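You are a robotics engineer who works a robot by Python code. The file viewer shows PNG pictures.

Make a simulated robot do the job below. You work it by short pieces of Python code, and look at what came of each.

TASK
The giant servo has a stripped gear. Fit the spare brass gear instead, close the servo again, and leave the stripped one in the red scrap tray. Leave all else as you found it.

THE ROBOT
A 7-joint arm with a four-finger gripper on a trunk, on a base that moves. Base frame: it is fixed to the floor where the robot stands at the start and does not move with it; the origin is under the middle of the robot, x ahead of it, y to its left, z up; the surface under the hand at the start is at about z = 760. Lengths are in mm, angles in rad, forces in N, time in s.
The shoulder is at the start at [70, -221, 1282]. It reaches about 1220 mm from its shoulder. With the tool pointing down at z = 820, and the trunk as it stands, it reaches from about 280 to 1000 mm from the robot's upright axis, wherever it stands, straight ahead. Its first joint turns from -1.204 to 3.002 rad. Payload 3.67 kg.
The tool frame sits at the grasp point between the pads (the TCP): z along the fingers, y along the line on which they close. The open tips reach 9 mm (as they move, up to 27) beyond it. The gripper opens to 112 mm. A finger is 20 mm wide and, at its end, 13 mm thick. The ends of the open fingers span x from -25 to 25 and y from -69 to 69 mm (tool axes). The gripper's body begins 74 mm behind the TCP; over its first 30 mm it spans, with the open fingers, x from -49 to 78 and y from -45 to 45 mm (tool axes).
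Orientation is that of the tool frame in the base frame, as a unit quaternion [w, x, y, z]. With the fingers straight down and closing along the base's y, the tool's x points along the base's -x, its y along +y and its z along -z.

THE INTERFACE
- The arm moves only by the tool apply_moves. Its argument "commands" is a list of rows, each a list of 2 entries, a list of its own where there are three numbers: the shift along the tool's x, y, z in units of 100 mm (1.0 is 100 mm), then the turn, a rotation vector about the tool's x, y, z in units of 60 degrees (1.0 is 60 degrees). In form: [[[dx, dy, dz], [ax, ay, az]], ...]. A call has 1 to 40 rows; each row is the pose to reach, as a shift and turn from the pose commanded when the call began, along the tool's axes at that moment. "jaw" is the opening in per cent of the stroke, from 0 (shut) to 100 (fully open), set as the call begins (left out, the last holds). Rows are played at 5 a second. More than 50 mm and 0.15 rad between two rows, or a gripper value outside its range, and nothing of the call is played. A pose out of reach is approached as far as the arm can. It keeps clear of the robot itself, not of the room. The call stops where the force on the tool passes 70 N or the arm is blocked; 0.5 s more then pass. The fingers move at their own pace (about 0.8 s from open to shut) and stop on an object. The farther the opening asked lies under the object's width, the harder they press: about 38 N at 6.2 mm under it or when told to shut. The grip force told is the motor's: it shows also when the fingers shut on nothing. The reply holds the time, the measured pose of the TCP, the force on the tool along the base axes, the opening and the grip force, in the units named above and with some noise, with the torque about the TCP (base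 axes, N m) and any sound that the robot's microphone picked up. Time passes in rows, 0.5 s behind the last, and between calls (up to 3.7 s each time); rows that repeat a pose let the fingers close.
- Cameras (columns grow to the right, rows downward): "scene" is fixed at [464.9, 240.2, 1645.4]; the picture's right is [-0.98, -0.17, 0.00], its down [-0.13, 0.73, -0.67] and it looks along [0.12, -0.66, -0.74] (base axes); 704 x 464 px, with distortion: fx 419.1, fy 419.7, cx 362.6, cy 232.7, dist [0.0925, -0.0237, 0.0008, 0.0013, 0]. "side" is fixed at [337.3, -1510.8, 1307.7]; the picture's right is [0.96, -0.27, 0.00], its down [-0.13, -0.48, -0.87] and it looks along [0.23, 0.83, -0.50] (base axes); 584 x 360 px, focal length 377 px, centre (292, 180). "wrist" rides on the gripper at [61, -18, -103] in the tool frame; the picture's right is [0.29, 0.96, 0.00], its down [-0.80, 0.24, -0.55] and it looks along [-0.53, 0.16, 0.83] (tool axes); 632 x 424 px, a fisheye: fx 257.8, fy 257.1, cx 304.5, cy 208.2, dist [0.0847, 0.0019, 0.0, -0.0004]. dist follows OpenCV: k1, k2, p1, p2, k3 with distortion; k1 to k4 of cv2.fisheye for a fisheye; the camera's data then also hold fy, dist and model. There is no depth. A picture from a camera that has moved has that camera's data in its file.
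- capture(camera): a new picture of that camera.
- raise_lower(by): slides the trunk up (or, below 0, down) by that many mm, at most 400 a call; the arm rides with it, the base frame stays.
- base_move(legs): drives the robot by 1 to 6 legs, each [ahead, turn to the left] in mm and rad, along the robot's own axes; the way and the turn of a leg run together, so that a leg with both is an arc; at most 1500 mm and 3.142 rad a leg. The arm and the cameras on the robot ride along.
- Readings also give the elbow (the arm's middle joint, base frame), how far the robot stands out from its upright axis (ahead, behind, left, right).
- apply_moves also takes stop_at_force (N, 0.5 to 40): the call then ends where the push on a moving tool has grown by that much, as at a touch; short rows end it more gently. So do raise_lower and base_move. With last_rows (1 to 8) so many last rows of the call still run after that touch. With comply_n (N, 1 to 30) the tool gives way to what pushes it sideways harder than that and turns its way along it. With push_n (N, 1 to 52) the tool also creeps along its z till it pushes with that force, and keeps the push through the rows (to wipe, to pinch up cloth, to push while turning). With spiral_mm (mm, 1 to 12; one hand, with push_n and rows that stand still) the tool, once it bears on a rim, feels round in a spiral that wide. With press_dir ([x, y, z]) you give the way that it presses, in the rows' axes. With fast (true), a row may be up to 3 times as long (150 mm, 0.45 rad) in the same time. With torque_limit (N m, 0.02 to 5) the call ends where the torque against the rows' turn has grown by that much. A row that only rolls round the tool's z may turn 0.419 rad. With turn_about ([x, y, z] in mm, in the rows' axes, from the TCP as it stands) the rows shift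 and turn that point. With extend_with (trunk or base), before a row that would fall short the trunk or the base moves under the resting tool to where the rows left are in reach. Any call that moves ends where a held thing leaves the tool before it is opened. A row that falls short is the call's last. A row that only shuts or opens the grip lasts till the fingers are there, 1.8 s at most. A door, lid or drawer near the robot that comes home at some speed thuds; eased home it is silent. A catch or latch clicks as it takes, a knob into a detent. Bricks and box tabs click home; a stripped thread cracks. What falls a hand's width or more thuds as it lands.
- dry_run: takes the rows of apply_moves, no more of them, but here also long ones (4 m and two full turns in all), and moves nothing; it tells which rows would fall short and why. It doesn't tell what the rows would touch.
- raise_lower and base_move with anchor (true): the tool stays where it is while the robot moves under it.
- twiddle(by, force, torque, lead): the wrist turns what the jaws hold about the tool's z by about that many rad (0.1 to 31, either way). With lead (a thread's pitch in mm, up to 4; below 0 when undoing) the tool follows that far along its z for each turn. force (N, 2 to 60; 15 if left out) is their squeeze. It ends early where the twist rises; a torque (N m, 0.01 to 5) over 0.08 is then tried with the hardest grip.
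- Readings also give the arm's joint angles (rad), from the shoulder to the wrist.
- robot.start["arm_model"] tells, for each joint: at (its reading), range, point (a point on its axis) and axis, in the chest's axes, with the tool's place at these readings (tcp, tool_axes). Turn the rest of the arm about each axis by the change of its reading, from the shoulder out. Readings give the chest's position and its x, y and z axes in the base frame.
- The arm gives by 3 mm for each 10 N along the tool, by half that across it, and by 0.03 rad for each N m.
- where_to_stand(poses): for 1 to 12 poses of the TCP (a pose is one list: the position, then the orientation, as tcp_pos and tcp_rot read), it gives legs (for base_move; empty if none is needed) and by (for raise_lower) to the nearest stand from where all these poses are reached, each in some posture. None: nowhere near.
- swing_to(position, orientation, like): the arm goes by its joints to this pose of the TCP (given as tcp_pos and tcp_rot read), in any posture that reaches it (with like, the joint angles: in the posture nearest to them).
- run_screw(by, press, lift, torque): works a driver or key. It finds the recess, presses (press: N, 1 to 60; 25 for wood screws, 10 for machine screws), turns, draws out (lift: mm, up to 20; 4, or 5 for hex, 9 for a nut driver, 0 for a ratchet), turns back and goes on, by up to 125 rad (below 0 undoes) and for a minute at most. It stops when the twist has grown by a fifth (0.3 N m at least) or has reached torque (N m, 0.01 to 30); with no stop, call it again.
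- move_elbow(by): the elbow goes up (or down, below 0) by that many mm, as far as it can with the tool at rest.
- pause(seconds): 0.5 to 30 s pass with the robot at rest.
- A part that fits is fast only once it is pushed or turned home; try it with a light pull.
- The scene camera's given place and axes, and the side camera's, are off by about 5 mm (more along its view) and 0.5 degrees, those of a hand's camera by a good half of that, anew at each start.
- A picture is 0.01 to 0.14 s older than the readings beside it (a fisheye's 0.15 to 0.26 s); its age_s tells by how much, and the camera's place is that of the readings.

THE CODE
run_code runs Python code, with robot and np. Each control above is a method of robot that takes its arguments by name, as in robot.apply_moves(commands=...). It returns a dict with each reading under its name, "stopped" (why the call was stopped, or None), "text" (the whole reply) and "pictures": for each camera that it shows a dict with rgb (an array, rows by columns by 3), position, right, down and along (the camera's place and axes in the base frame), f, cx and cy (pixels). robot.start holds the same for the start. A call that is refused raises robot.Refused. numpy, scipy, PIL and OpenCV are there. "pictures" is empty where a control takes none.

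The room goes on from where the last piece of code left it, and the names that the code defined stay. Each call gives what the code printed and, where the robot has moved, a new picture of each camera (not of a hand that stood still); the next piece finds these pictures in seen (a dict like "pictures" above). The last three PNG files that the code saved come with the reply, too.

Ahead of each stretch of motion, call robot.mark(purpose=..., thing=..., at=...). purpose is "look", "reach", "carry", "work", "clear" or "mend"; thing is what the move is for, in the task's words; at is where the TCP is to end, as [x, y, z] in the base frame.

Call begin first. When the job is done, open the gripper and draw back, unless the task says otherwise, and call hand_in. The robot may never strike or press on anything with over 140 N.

Request:
begin()

```text
The code runs in /workdir/runs/start0.
time_s: 0.0
tcp_pos: [777.4, -170.2, 980.3]
tcp_rot: [0.0, 0.0, 1.0, 0.0]
contact_force: [-1.4, -1.0, 0.2]
moment: [0.03, -0.02, -0.04]
opening: 111.9
grasp_force: 0.0
joint angles: [2.264, 0.021, 0.119, 1.705, -0.195, -0.572, 0.225]
elbow: [494.1, -226.7, 1588.3]
trunk travel left (down, up): [-730.0, 110.0]
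robot x, y, heading: [-0.3, 2.3, 0.002]
stands out: [841.0, 280.0, 300.0, 300.0]
chest position: [-0.8, 0.6, 1282.1]
chest axes: [[1.0, 0.0, -0.0002], [0.0, 1.0, 0.0003], [0.0002, -0.0003, 1.0]]
at 0 s; pictures: scene, wrist, side
```

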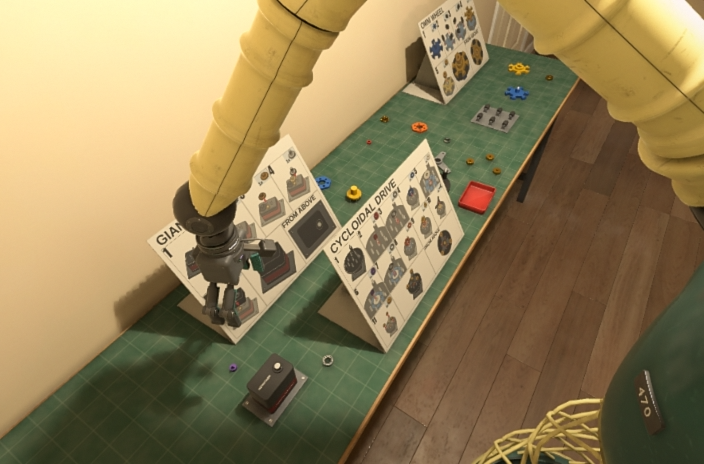

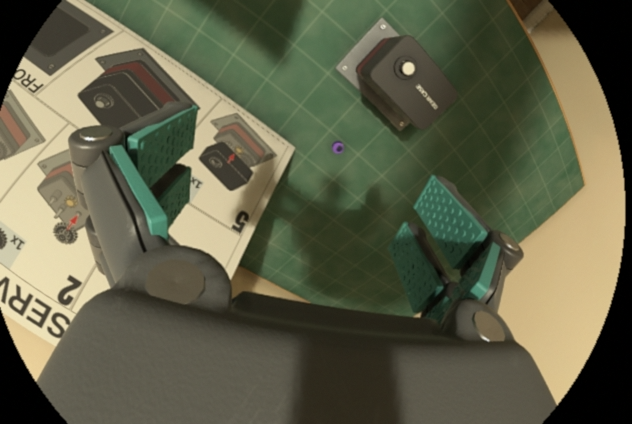

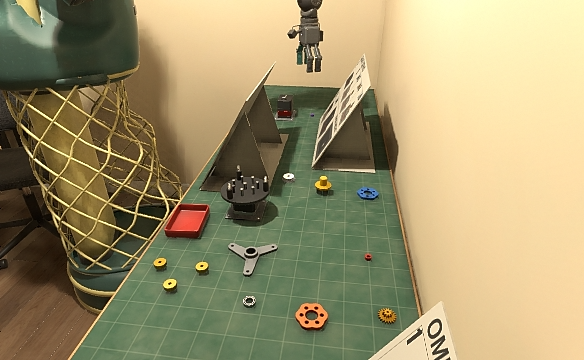

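```python
from PIL import Image
import cv2, json
print(robot.start.keys())
P=robot.start['pictures']
for k,v in P.items():
    print(k,{a:(b if a!='rgb' else b.shape) for a,b in v.items()})
print(robot.start['arm_model'])
def save(pic,name,box=None,s=3):
    im=Image.fromarray(pic['rgb'] if isinstance(pic,dict) else pic)
    if box: im=im.crop(box)
    im=im.resize((int(im.width*s),int(im.height*s)),Image.LANCZOS)
    im.save(name)
save(P['scene'],'a.png',s=2.5)
save(P['wrist'],'b.png',s=2.5)
save(P['side'],'c.png',s=3)
```

```text
dict_keys(['stopped', 'text', 'time_s', 'tcp_pos', 'tcp_rot', 'contact_force', 'moment', 'opening', 'grasp_force', 'joint angles', 'elbow', 'trunk travel left (down, up)', 'robot x, y, heading', 'stands out', 'chest position', 'chest axes', 'pictures', 'arm_model'])
scene {'position': array([ 464.9,  240.2, 1645.4]), 'right': array([-0.9848, -0.1736,  0.    ]), 'down': array([-0.1283,  0.7275, -0.674 ]), 'along': array([ 0.117 , -0.6638, -0.7387]), 'f': 419.1, 'cx': 362.6, 'cy': 232.7, 'fy': 419.7, 'dist': array([ 0.0925, -0.0237,  0.0008,  0.0013,  0.    ]), 'model': 'radial', 'age_s': 0.093, 'rgb': (464, 704, 3)}
wrist {'position': array([ 715.4, -189.5, 1082.5]), 'right': array([-2.888e-01,  9.574e-01, -2.000e-04]), 'down': array([0.7968, 0.2404, 0.5544]), 'along': array([ 0.5309,  0.1599, -0.8323]), 'f': 257.8, 'cx': 304.5, 'cy': 208.2, 'fy': 257.1, 'dist': array([ 0.0847,  0.0019,  0.    , -0.0004]), 'model': 'fisheye', 'age_s': 0.199, 'rgb': (424, 632, 3)}
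side {'position': array([  337.3, -1510.8,  1307.7]), 'right': array([ 0.9633, -0.2683,  0.    ]), 'down': array([-0.1346, -0.4833, -0.8651]), 'along': array([ 0.2321,  0.8333, -0.5017]), 'f': 377.2, 'cx': 292.0, 'cy': 180.0, 'age_s': 0.11, 'rgb': (360, 584, 3)}
{'at': [2.26439, 0.02182, 0.11938, 1.70554, -0.196, -0.57212, 0.22532], 'range': [[-1.15192, 2.96706], [-0.40143, 2.56563], [-2.56563, 2.56563], [0.03491, 2.51327], [-2.86234, 2.86234], [-2.00713, 2.00713], [-3.00197, 3.00197]], 'point': [[69.7, -135.8, 0.1], [69.7, -221.1, 0.2], [189.6, -224.5, 99.9], [492.7, -228.0, 304.8], [604.8, -209.7, 195.1], [777.1, -170.3, -79.3], [777.1, -170.3, -134.3]], 'axis': [[0.0, -1.0, 0.0003], [0.6395, -0.0002, -0.7688], [0.7686, -0.0216, 0.6394], [-0.0596, 0.9927, 0.1051], [0.5279, 0.1207, -0.8407], [0.2234, -0.9747, 0.0003], [0.0002, -0.0003, -1.0]], 'slides': [False, False, False, False, False, False, False], 'tcp': [777.1, -170.3, -300.8], 'tool_axes': [[-1.0, 0.0, -0.0002], [0.0, 1.0, -0.0003], [0.0002, -0.0003, -1.0]]}
at 0 s; pictures: a.png, b.png, c.png
```

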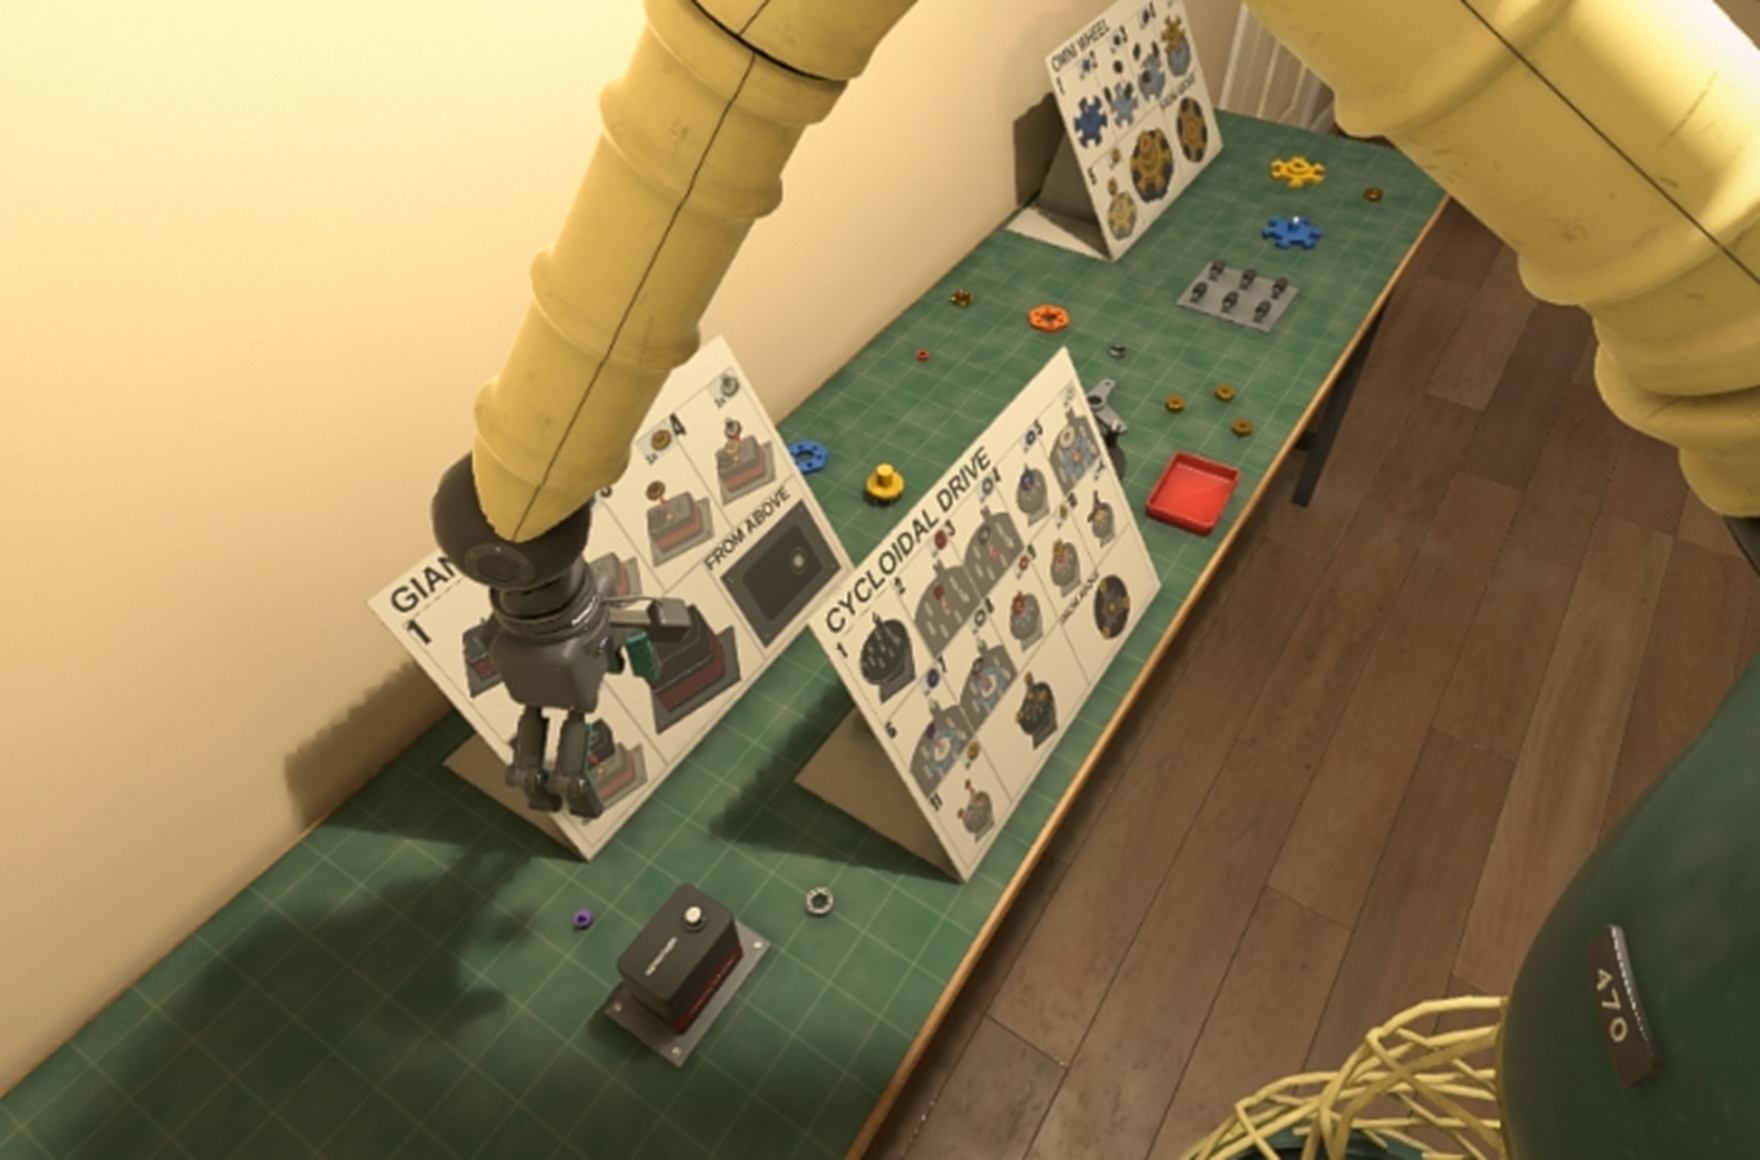

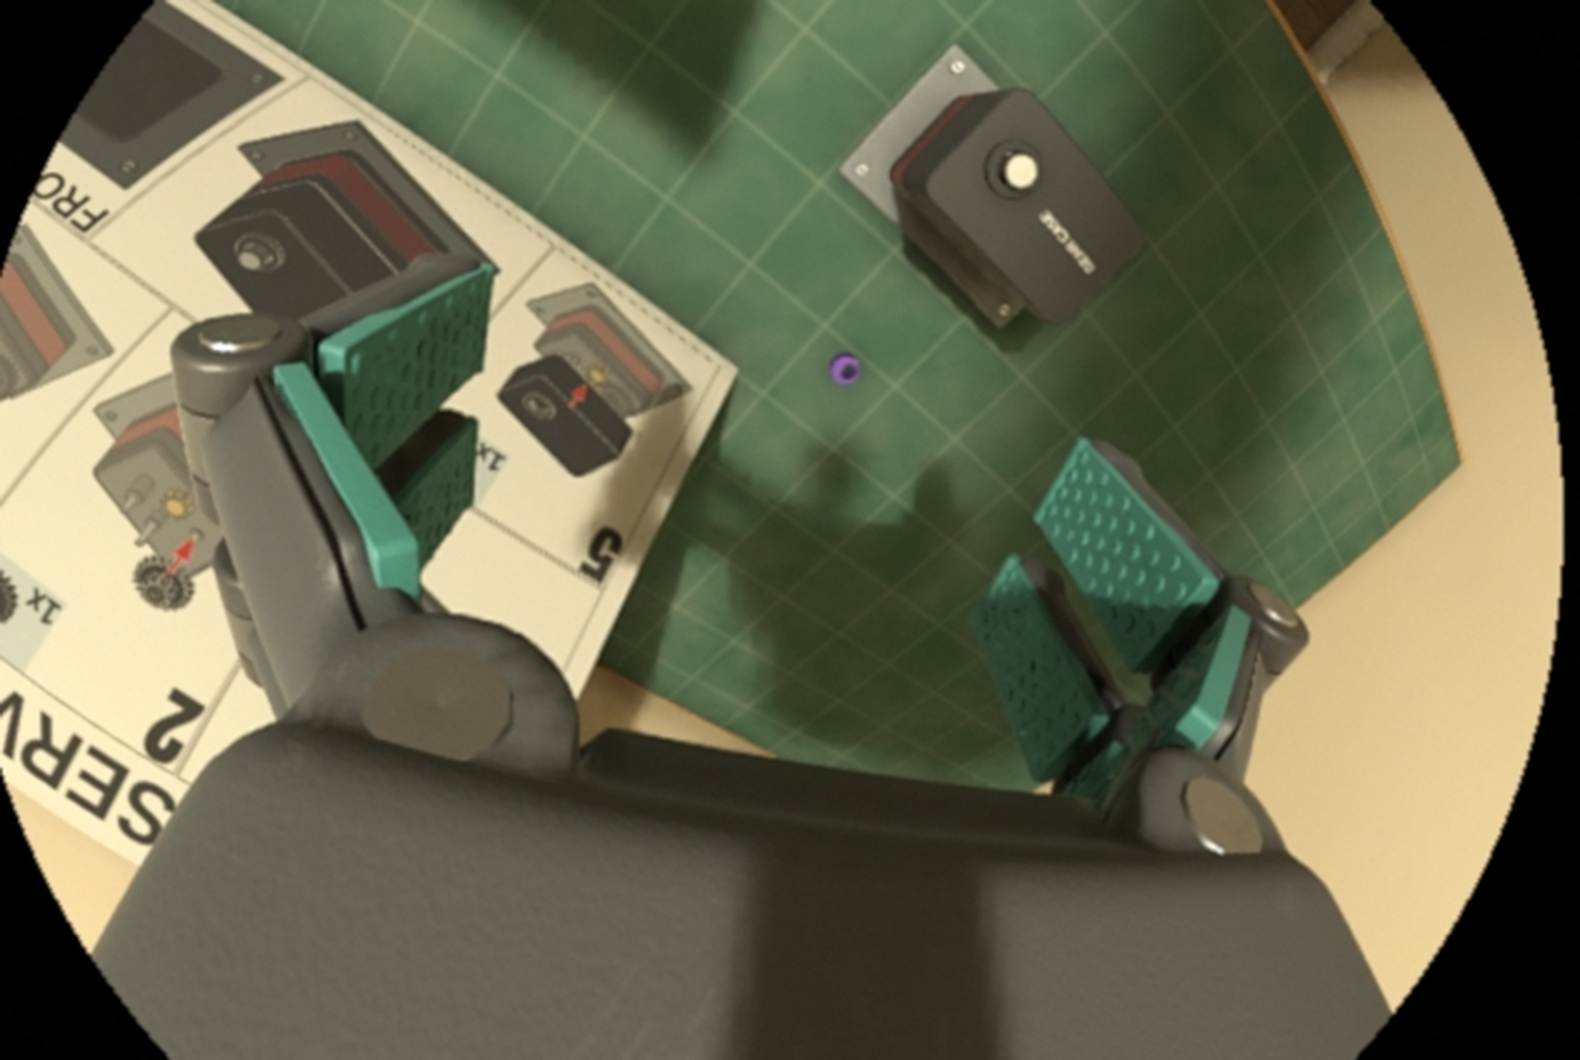

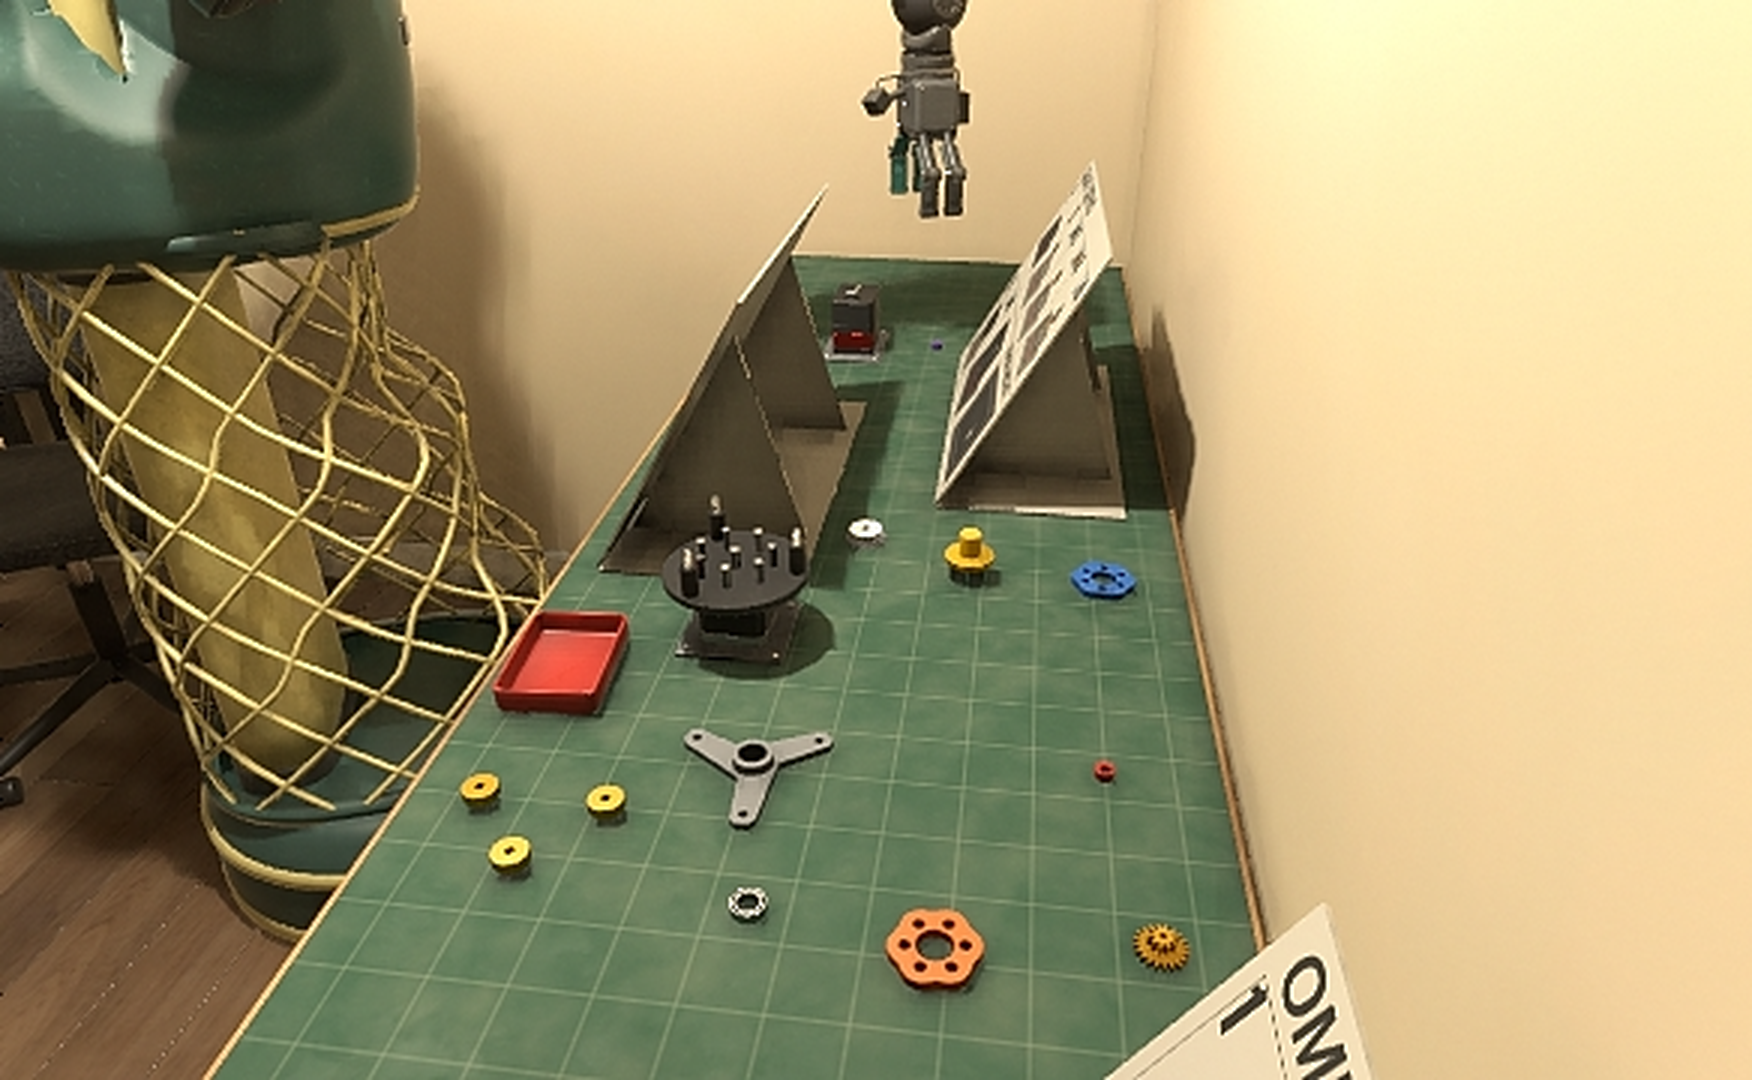

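```python
from scipy.spatial.transform import Rotation as R
def K_(p): return np.array([[p['f'],0,p['cx']],[0,p.get('fy',p['f']),p['cy']],[0,0,1.]])
def Rc(p):
    M=np.array([p['right'],p['down'],p['along']]).T
    u,s,vt=np.linalg.svd(M); return u@vt
def ray(p,uv):
    uv=np.array(uv,float).reshape(-1,1,2)
    m=p.get('model')
    if m=='fisheye': n=cv2.fisheye.undistortPoints(uv,K_(p),np.array(p['dist'],float))
    elif m: n=cv2.undistortPoints(uv,K_(p),np.array(p['dist'],float))
    else: n=cv2.undistortPoints(uv,K_(p),None)
    n=n.reshape(-1,2); d=np.c_[n,np.ones(len(n))]@Rc(p).T
    return d/np.linalg.norm(d,axis=1)[:,None]
def onz(p,uv,z):
    d=ray(p,uv); t=(z-p['position'][2])/d[:,2]
    return (p['position']+d*t[:,None]).squeeze()
def proj(p,X):
    X=np.array(X,float).reshape(-1,3); c=(X-p['position'])@Rc(p)
    m=p.get('model')
    if m=='fisheye':
        r=np.hypot(c[:,0],c[:,1]); th=np.arctan2(r,c[:,2]); k=p['dist']
        td=th*(1+k[0]*th**2+k[1]*th**4+k[2]*th**6+k[3]*th**8)
        s=td/np.maximum(r,1e-9)
        return np.c_[p['f']*c[:,0]*s+p['cx'],p['fy']*c[:,1]*s+p['cy']].squeeze()
    x=c[:,0]/c[:,2]; y=c[:,1]/c[:,2]
    if m:
        k1,k2,p1,p2,k3=p['dist']; r2=x*x+y*y; g=1+k1*r2+k2*r2**2+k3*r2**3
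        x,y=x*g+2*p1*x*y+p2*(r2+2*x*x), y*g+p1*(r2+2*y*y)+2*p2*x*y
    return np.c_[p['f']*x+p['cx'],p.get('fy',p['f'])*y+p['cy']].squeeze()
def tri(obs):
    A=np.zeros((3,3));b=np.zeros(3)
    for p,uv in obs:
        d=ray(p,uv)[0]; M=np.eye(3)-np.outer(d,d); A+=M; b+=M@p['position']
    X=np.linalg.solve(A,b)
    return X,[np.round(proj(p,X)-np.array(uv),1) for p,uv in obs]
def avg(cam,n=6):
    L=[robot.capture(camera=cam)['pictures'][cam] for i in range(n)]
    p=dict(L[-1]); p['rgb']=np.mean([l['rgb'].astype(float) for l in L],0).round().astype(np.uint8)
    for k in ['position','right','down','along']: p[k]=np.mean([l[k] for l in L],0)
    return p
def plane(p,o,ex,ey,w,h,s):
    u,v=np.meshgrid((np.arange(int(w*s))+.5)/s,(np.arange(int(h*s))+.5)/s)
    X=np.array(o,float)+u.reshape(-1,1)*np.array(ex)+v.reshape(-1,1)*np.array(ey)
    m=proj(p,X).reshape(u.shape+(2,)).astype(np.float32)
    return cv2.remap(p['rgb'],m[...,0],m[...,1],cv2.INTER_CUBIC)
np.set_printoptions(suppress=True,precision=3)
S0=avg('scene');W0=avg('wrist');D0=avg('side')
print(robot.capture(camera='side')['text'])
c=lambda uv,s:(np.array(uv)+.5)/s-.5
print('purple',tri([(S0,c((583,918),2.5)),(W0,c((845,369),2.5)),(D0,c((937,345),3))]))
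print('shaft top',tri([(S0,c((693,914),2.5)),(W0,c((1021,171),2.5))]))
print('brass',tri([(S0,c((961,298),2.5)),(D0,c((1161,946),3))]))
print('red',tri([(S0,c((922,354),2.5)),(D0,c((1104,769),3))]))
print('orange',tri([(S0,c((1048,317),2.5)),(D0,c((935,944),3))]))
print('plate',onz(S0,[c(x,2.5) for x in[(770,942),(681,1066),(604,1010)]],763), onz(W0,[c(x,2.5) for x in [(955,44),(840,168),(1003,328)]],763))
print('tray',onz(S0,[c(x,2.5) for x in[(1178,452),(1240,467),(1208,527),(1145,509)]],780),onz(D0,[c(x,3) for x in [(535,613),(630,613),(600,697),(492,695)]],780))
print('servo card',tri([(S0,c((588,860),2.5)),(W0,c((738,370),2.5))]),tri([(S0,c((722,337),2.5)),(D0,c((1112,258),3))]),tri([(S0,c((367,600),2.5)),(D0,c((1093,160),3))]),onz(D0,c((936,500),3),762))
print('cyc card',tri([(S0,c((1064,346),2.5)),(D0,c((740,301),3))]),tri([(S0,c((808,622),2.5)),(D0,c((827,185),3))]),onz(S0,[c((963,882),2.5),c((1162,585),2.5)],762))
print('bearing',onz(S0,c((819,900),2.5),765))
save(S0,'a.png',(140,120,360,350),6)
save(W0,'b.png',(0,0,320,360),4)
save(D0,'c.png',(360,295,415,335),20)
```

```text
taken
purple (array([ 813.445, -114.105,  763.748]), [array([0.3, 0.1]), array([ 0.6, -0.7]), array([ 0.5, -0.1])])
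shaft top (array([697.372, -98.848, 844.845]), [array([ 0.2, -0. ]), array([0. , 0.5])])
brass (array([  621.24 , -1119.095,   772.346]), [array([0.6, 0.4]), array([ 1.5, -0.5])])
red (array([ 655.174, -970.855,  773.308]), [array([0.7, 0.4]), array([ 1.2, -0.5])])
orange (array([  491.412, -1086.262,   776.799]), [array([0.3, 0.1]), array([ 0.5, -0.1])])
plate [[ 648.558 -120.333  763.   ]
 [ 691.414  -12.9    763.   ]
 [ 767.351  -43.747  763.   ]] [[ 648.21  -119.733  763.   ]
 [ 720.131 -150.43   763.   ]
 [ 766.71   -42.891  763.   ]]
tray [[ 307.037 -813.504  780.   ]
 [ 232.871 -797.437  780.   ]
 [ 272.298 -684.394  780.   ]
 [ 344.526 -702.687  780.   ]] [[ 273.22  -673.212  780.   ]
 [ 349.876 -694.562  780.   ]
 [ 318.38  -803.415  780.   ]
 [ 240.209 -779.126  780.   ]]
servo card (array([ 832.099, -167.452,  761.72 ]), [array([-0.1, -0. ]), array([ 0. , -0.2])]) (array([ 804.009, -613.995, 1024.133]), [array([0.6, 0.6]), array([ 0.7, -0.5])]) (array([ 968.081, -224.971, 1023.853]), [array([1.7, 1.4]), array([ 0.8, -0.8])]) [ 670.52  -539.881  762.   ]
cyc card (array([ 464.328, -656.746, 1027.027]), [array([-0., -0.]), array([-0.,  0.])]) (array([ 629.72 , -264.665, 1021.764]), [array([1.3, 0.6]), array([ 0.8, -0.3])]) [[ 492.288 -203.619  762.   ]
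 [ 320.208 -599.967  762.   ]]
bearing [ 615.449 -163.271  765.   ]
at 0 s; pictures: a.png, b.png, c.png
```

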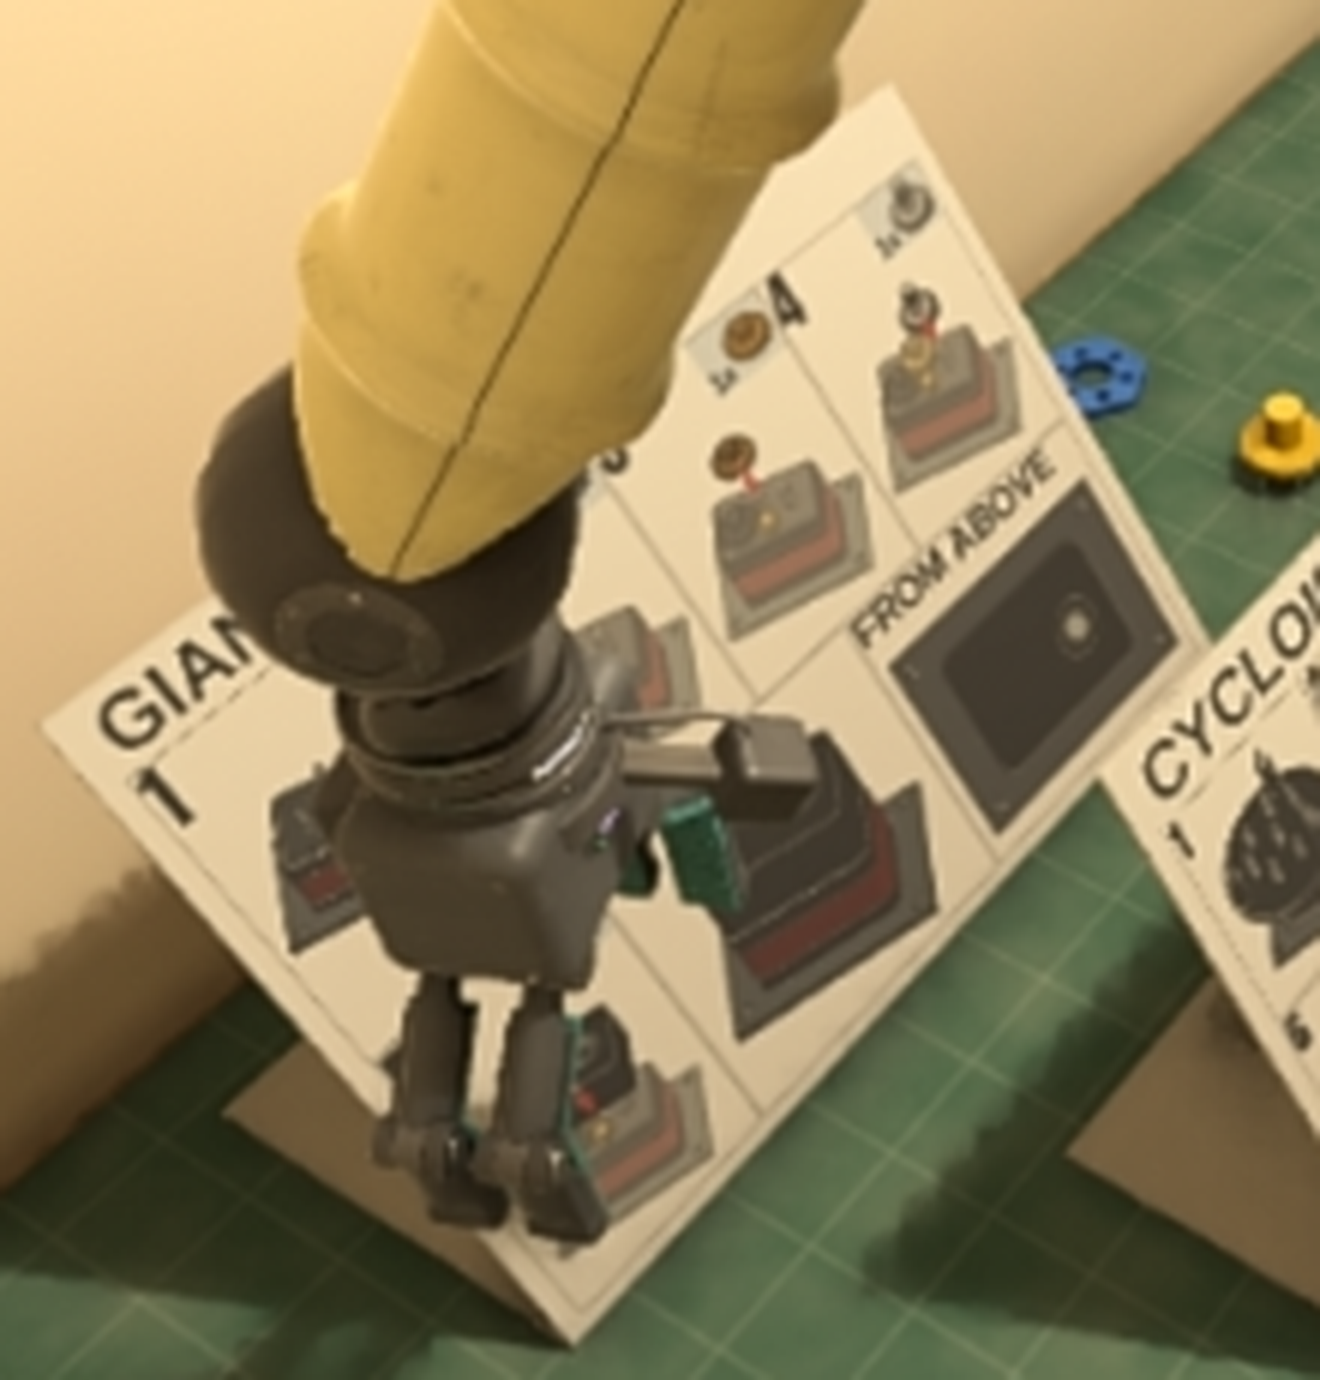

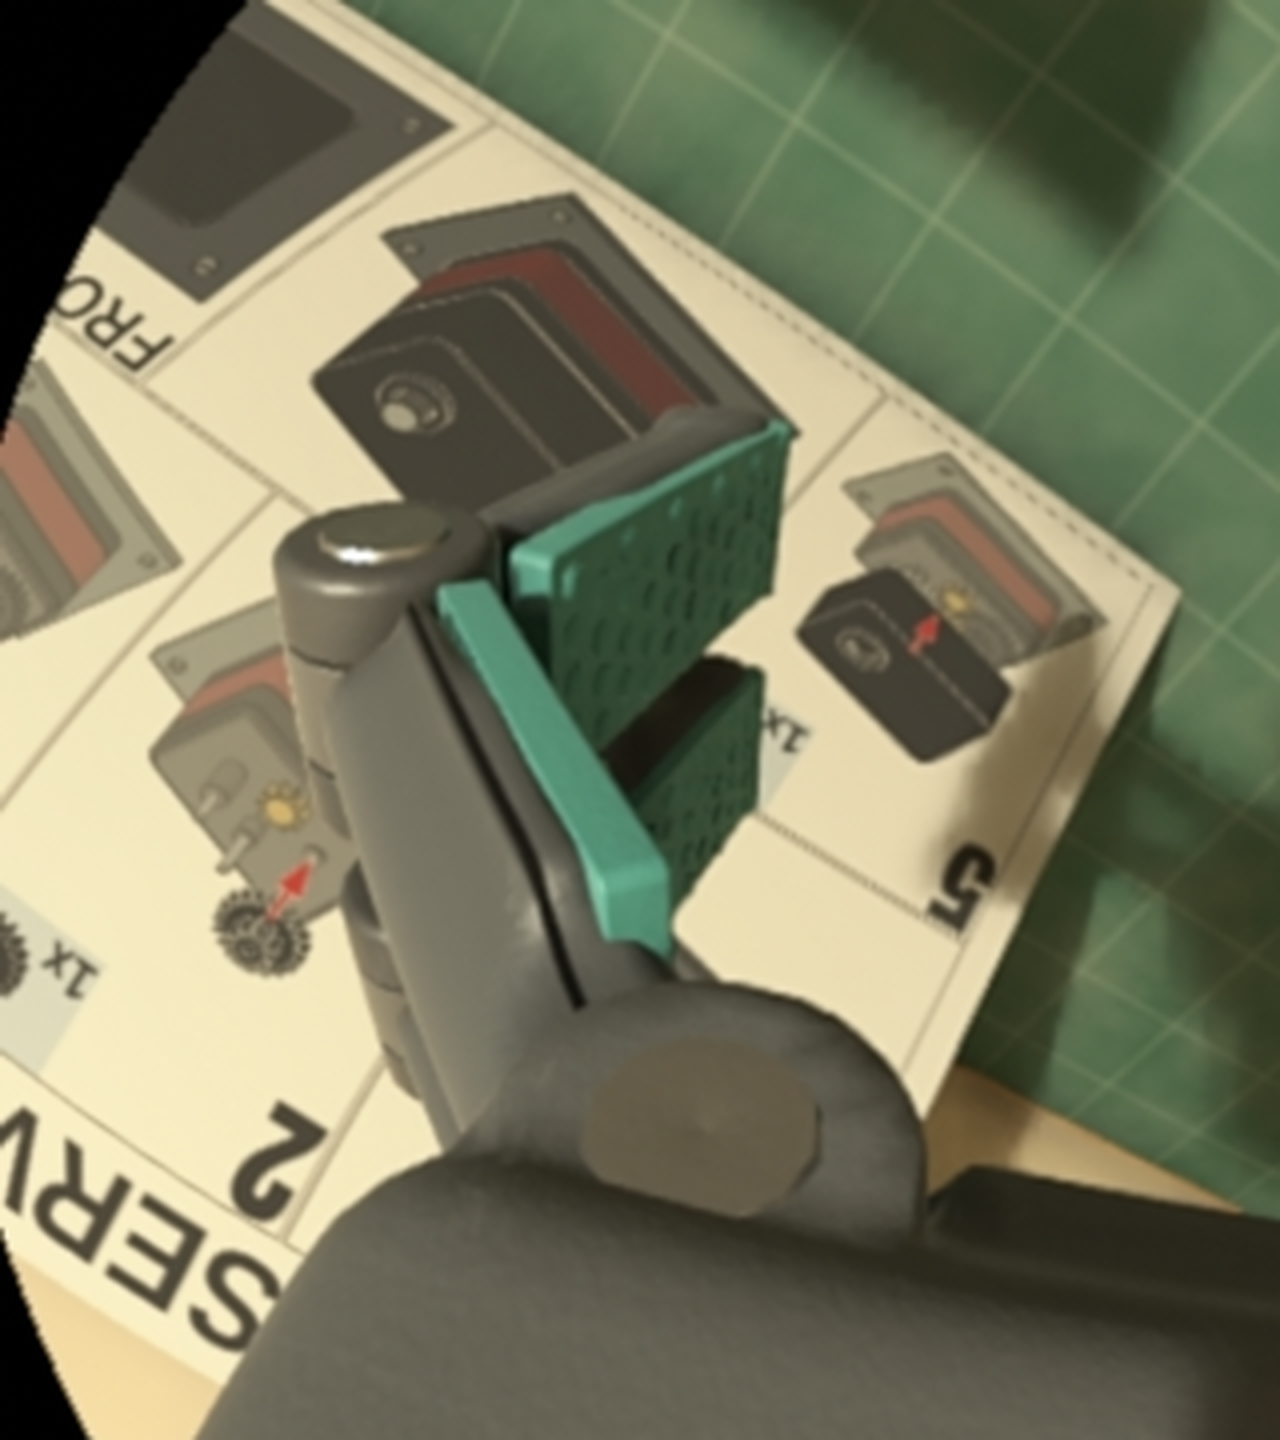

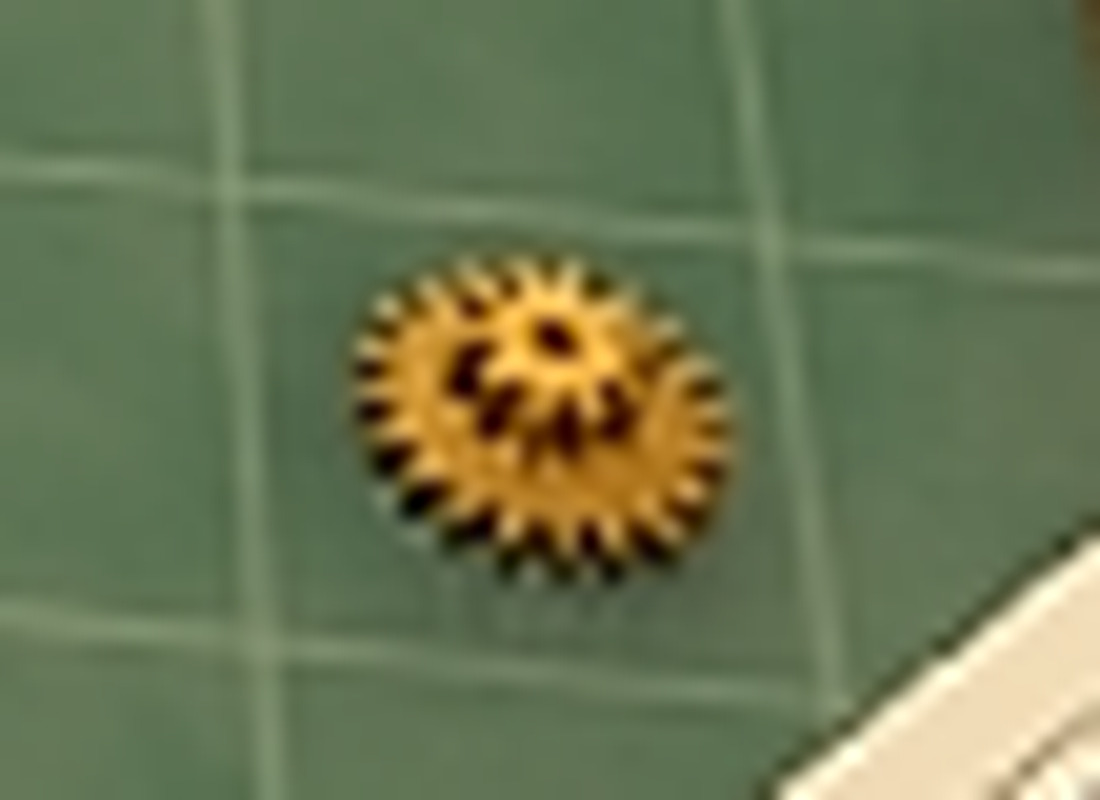

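```python
def topview(p,ctr,z,w=140,s=7,ang=0,grid=10):
    # image right = e1, image up = e2
    e1=np.array([np.cos(ang),np.sin(ang),0]); e2=np.array([-np.sin(ang),np.cos(ang),0])
    o=np.array([ctr[0],ctr[1],z])-e1*w/2+e2*w/2
    im=plane(p,o,e1,-e2,w,w,s).copy()
    if grid:
        n=int(w/2//grid)
        for i in range(-n,n+1):
            for j in range(-n,n+1):
                x=int(round((w/2+i*grid)*s-.5));y=int(round((w/2-j*grid)*s-.5))
                cv2.circle(im,(x,y),3 if i==0 and j==0 else 1,(0,255,255),-1)
            cv2.putText(im,str(i*grid),(int((w/2+i*grid)*s)-10,12),0,.4,(0,255,255),1)
            cv2.putText(im,str(i*grid),(2,int((w/2-i*grid)*s)+4),0,.4,(0,255,255),1)
    return im
A=np.radians(-22.8)
ctr=(707.4,-81.5)
Image.fromarray(np.hstack([topview(W0,ctr,763,160,5,A),topview(S0,ctr,763,160,5,A)])).save('a.png')
Image.fromarray(np.hstack([topview(W0,ctr,833,130,6,A),topview(S0,ctr,833,130,6,A)])).save('b.png')
Image.fromarray(np.hstack([topview(W0,ctr,760,800,1,A,50),topview(S0,ctr,760,800,1,A,50)])).save('c.png')
def Rdown(yaw):  # yaw: rotation of the start orientation about base z
    return R.from_euler('z',yaw)*R.from_quat([0,1,0,0])
def q_(r): x,y,z,w=r.as_quat(); return [w,x,y,z]
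def r_(q): return R.from_quat([q[1],q[2],q[3],q[0]])
print(robot.where_to_stand(poses=[[621,-1119,785]+q_(Rdown(A)),[707,-82,820]+q_(Rdown(A)),[292,-745,800]+q_(Rdown(A))]))
print(robot.where_to_stand(poses=[[621,-1119,785]+q_(Rdown(A))]))
```

```text
{'stopped': None, 'text': 'legs: [[0.0, -0.785], [318.2, 0.0], [0.0, 0.785]]\nby: 0.0', 'legs': [[0.0, -0.785], [318.2, 0.0], [0.0, 0.785]], 'by': 0.0, 'pictures': {}}
{'stopped': None, 'text': 'legs: [[0.0, -0.785], [318.2, 0.0], [0.0, 0.785]]\nby: 0.0', 'legs': [[0.0, -0.785], [318.2, 0.0], [0.0, 0.785]], 'by': 0.0, 'pictures': {}}
at 0 s; pictures: scene, wrist, side, a.png, b.png, c.png
```

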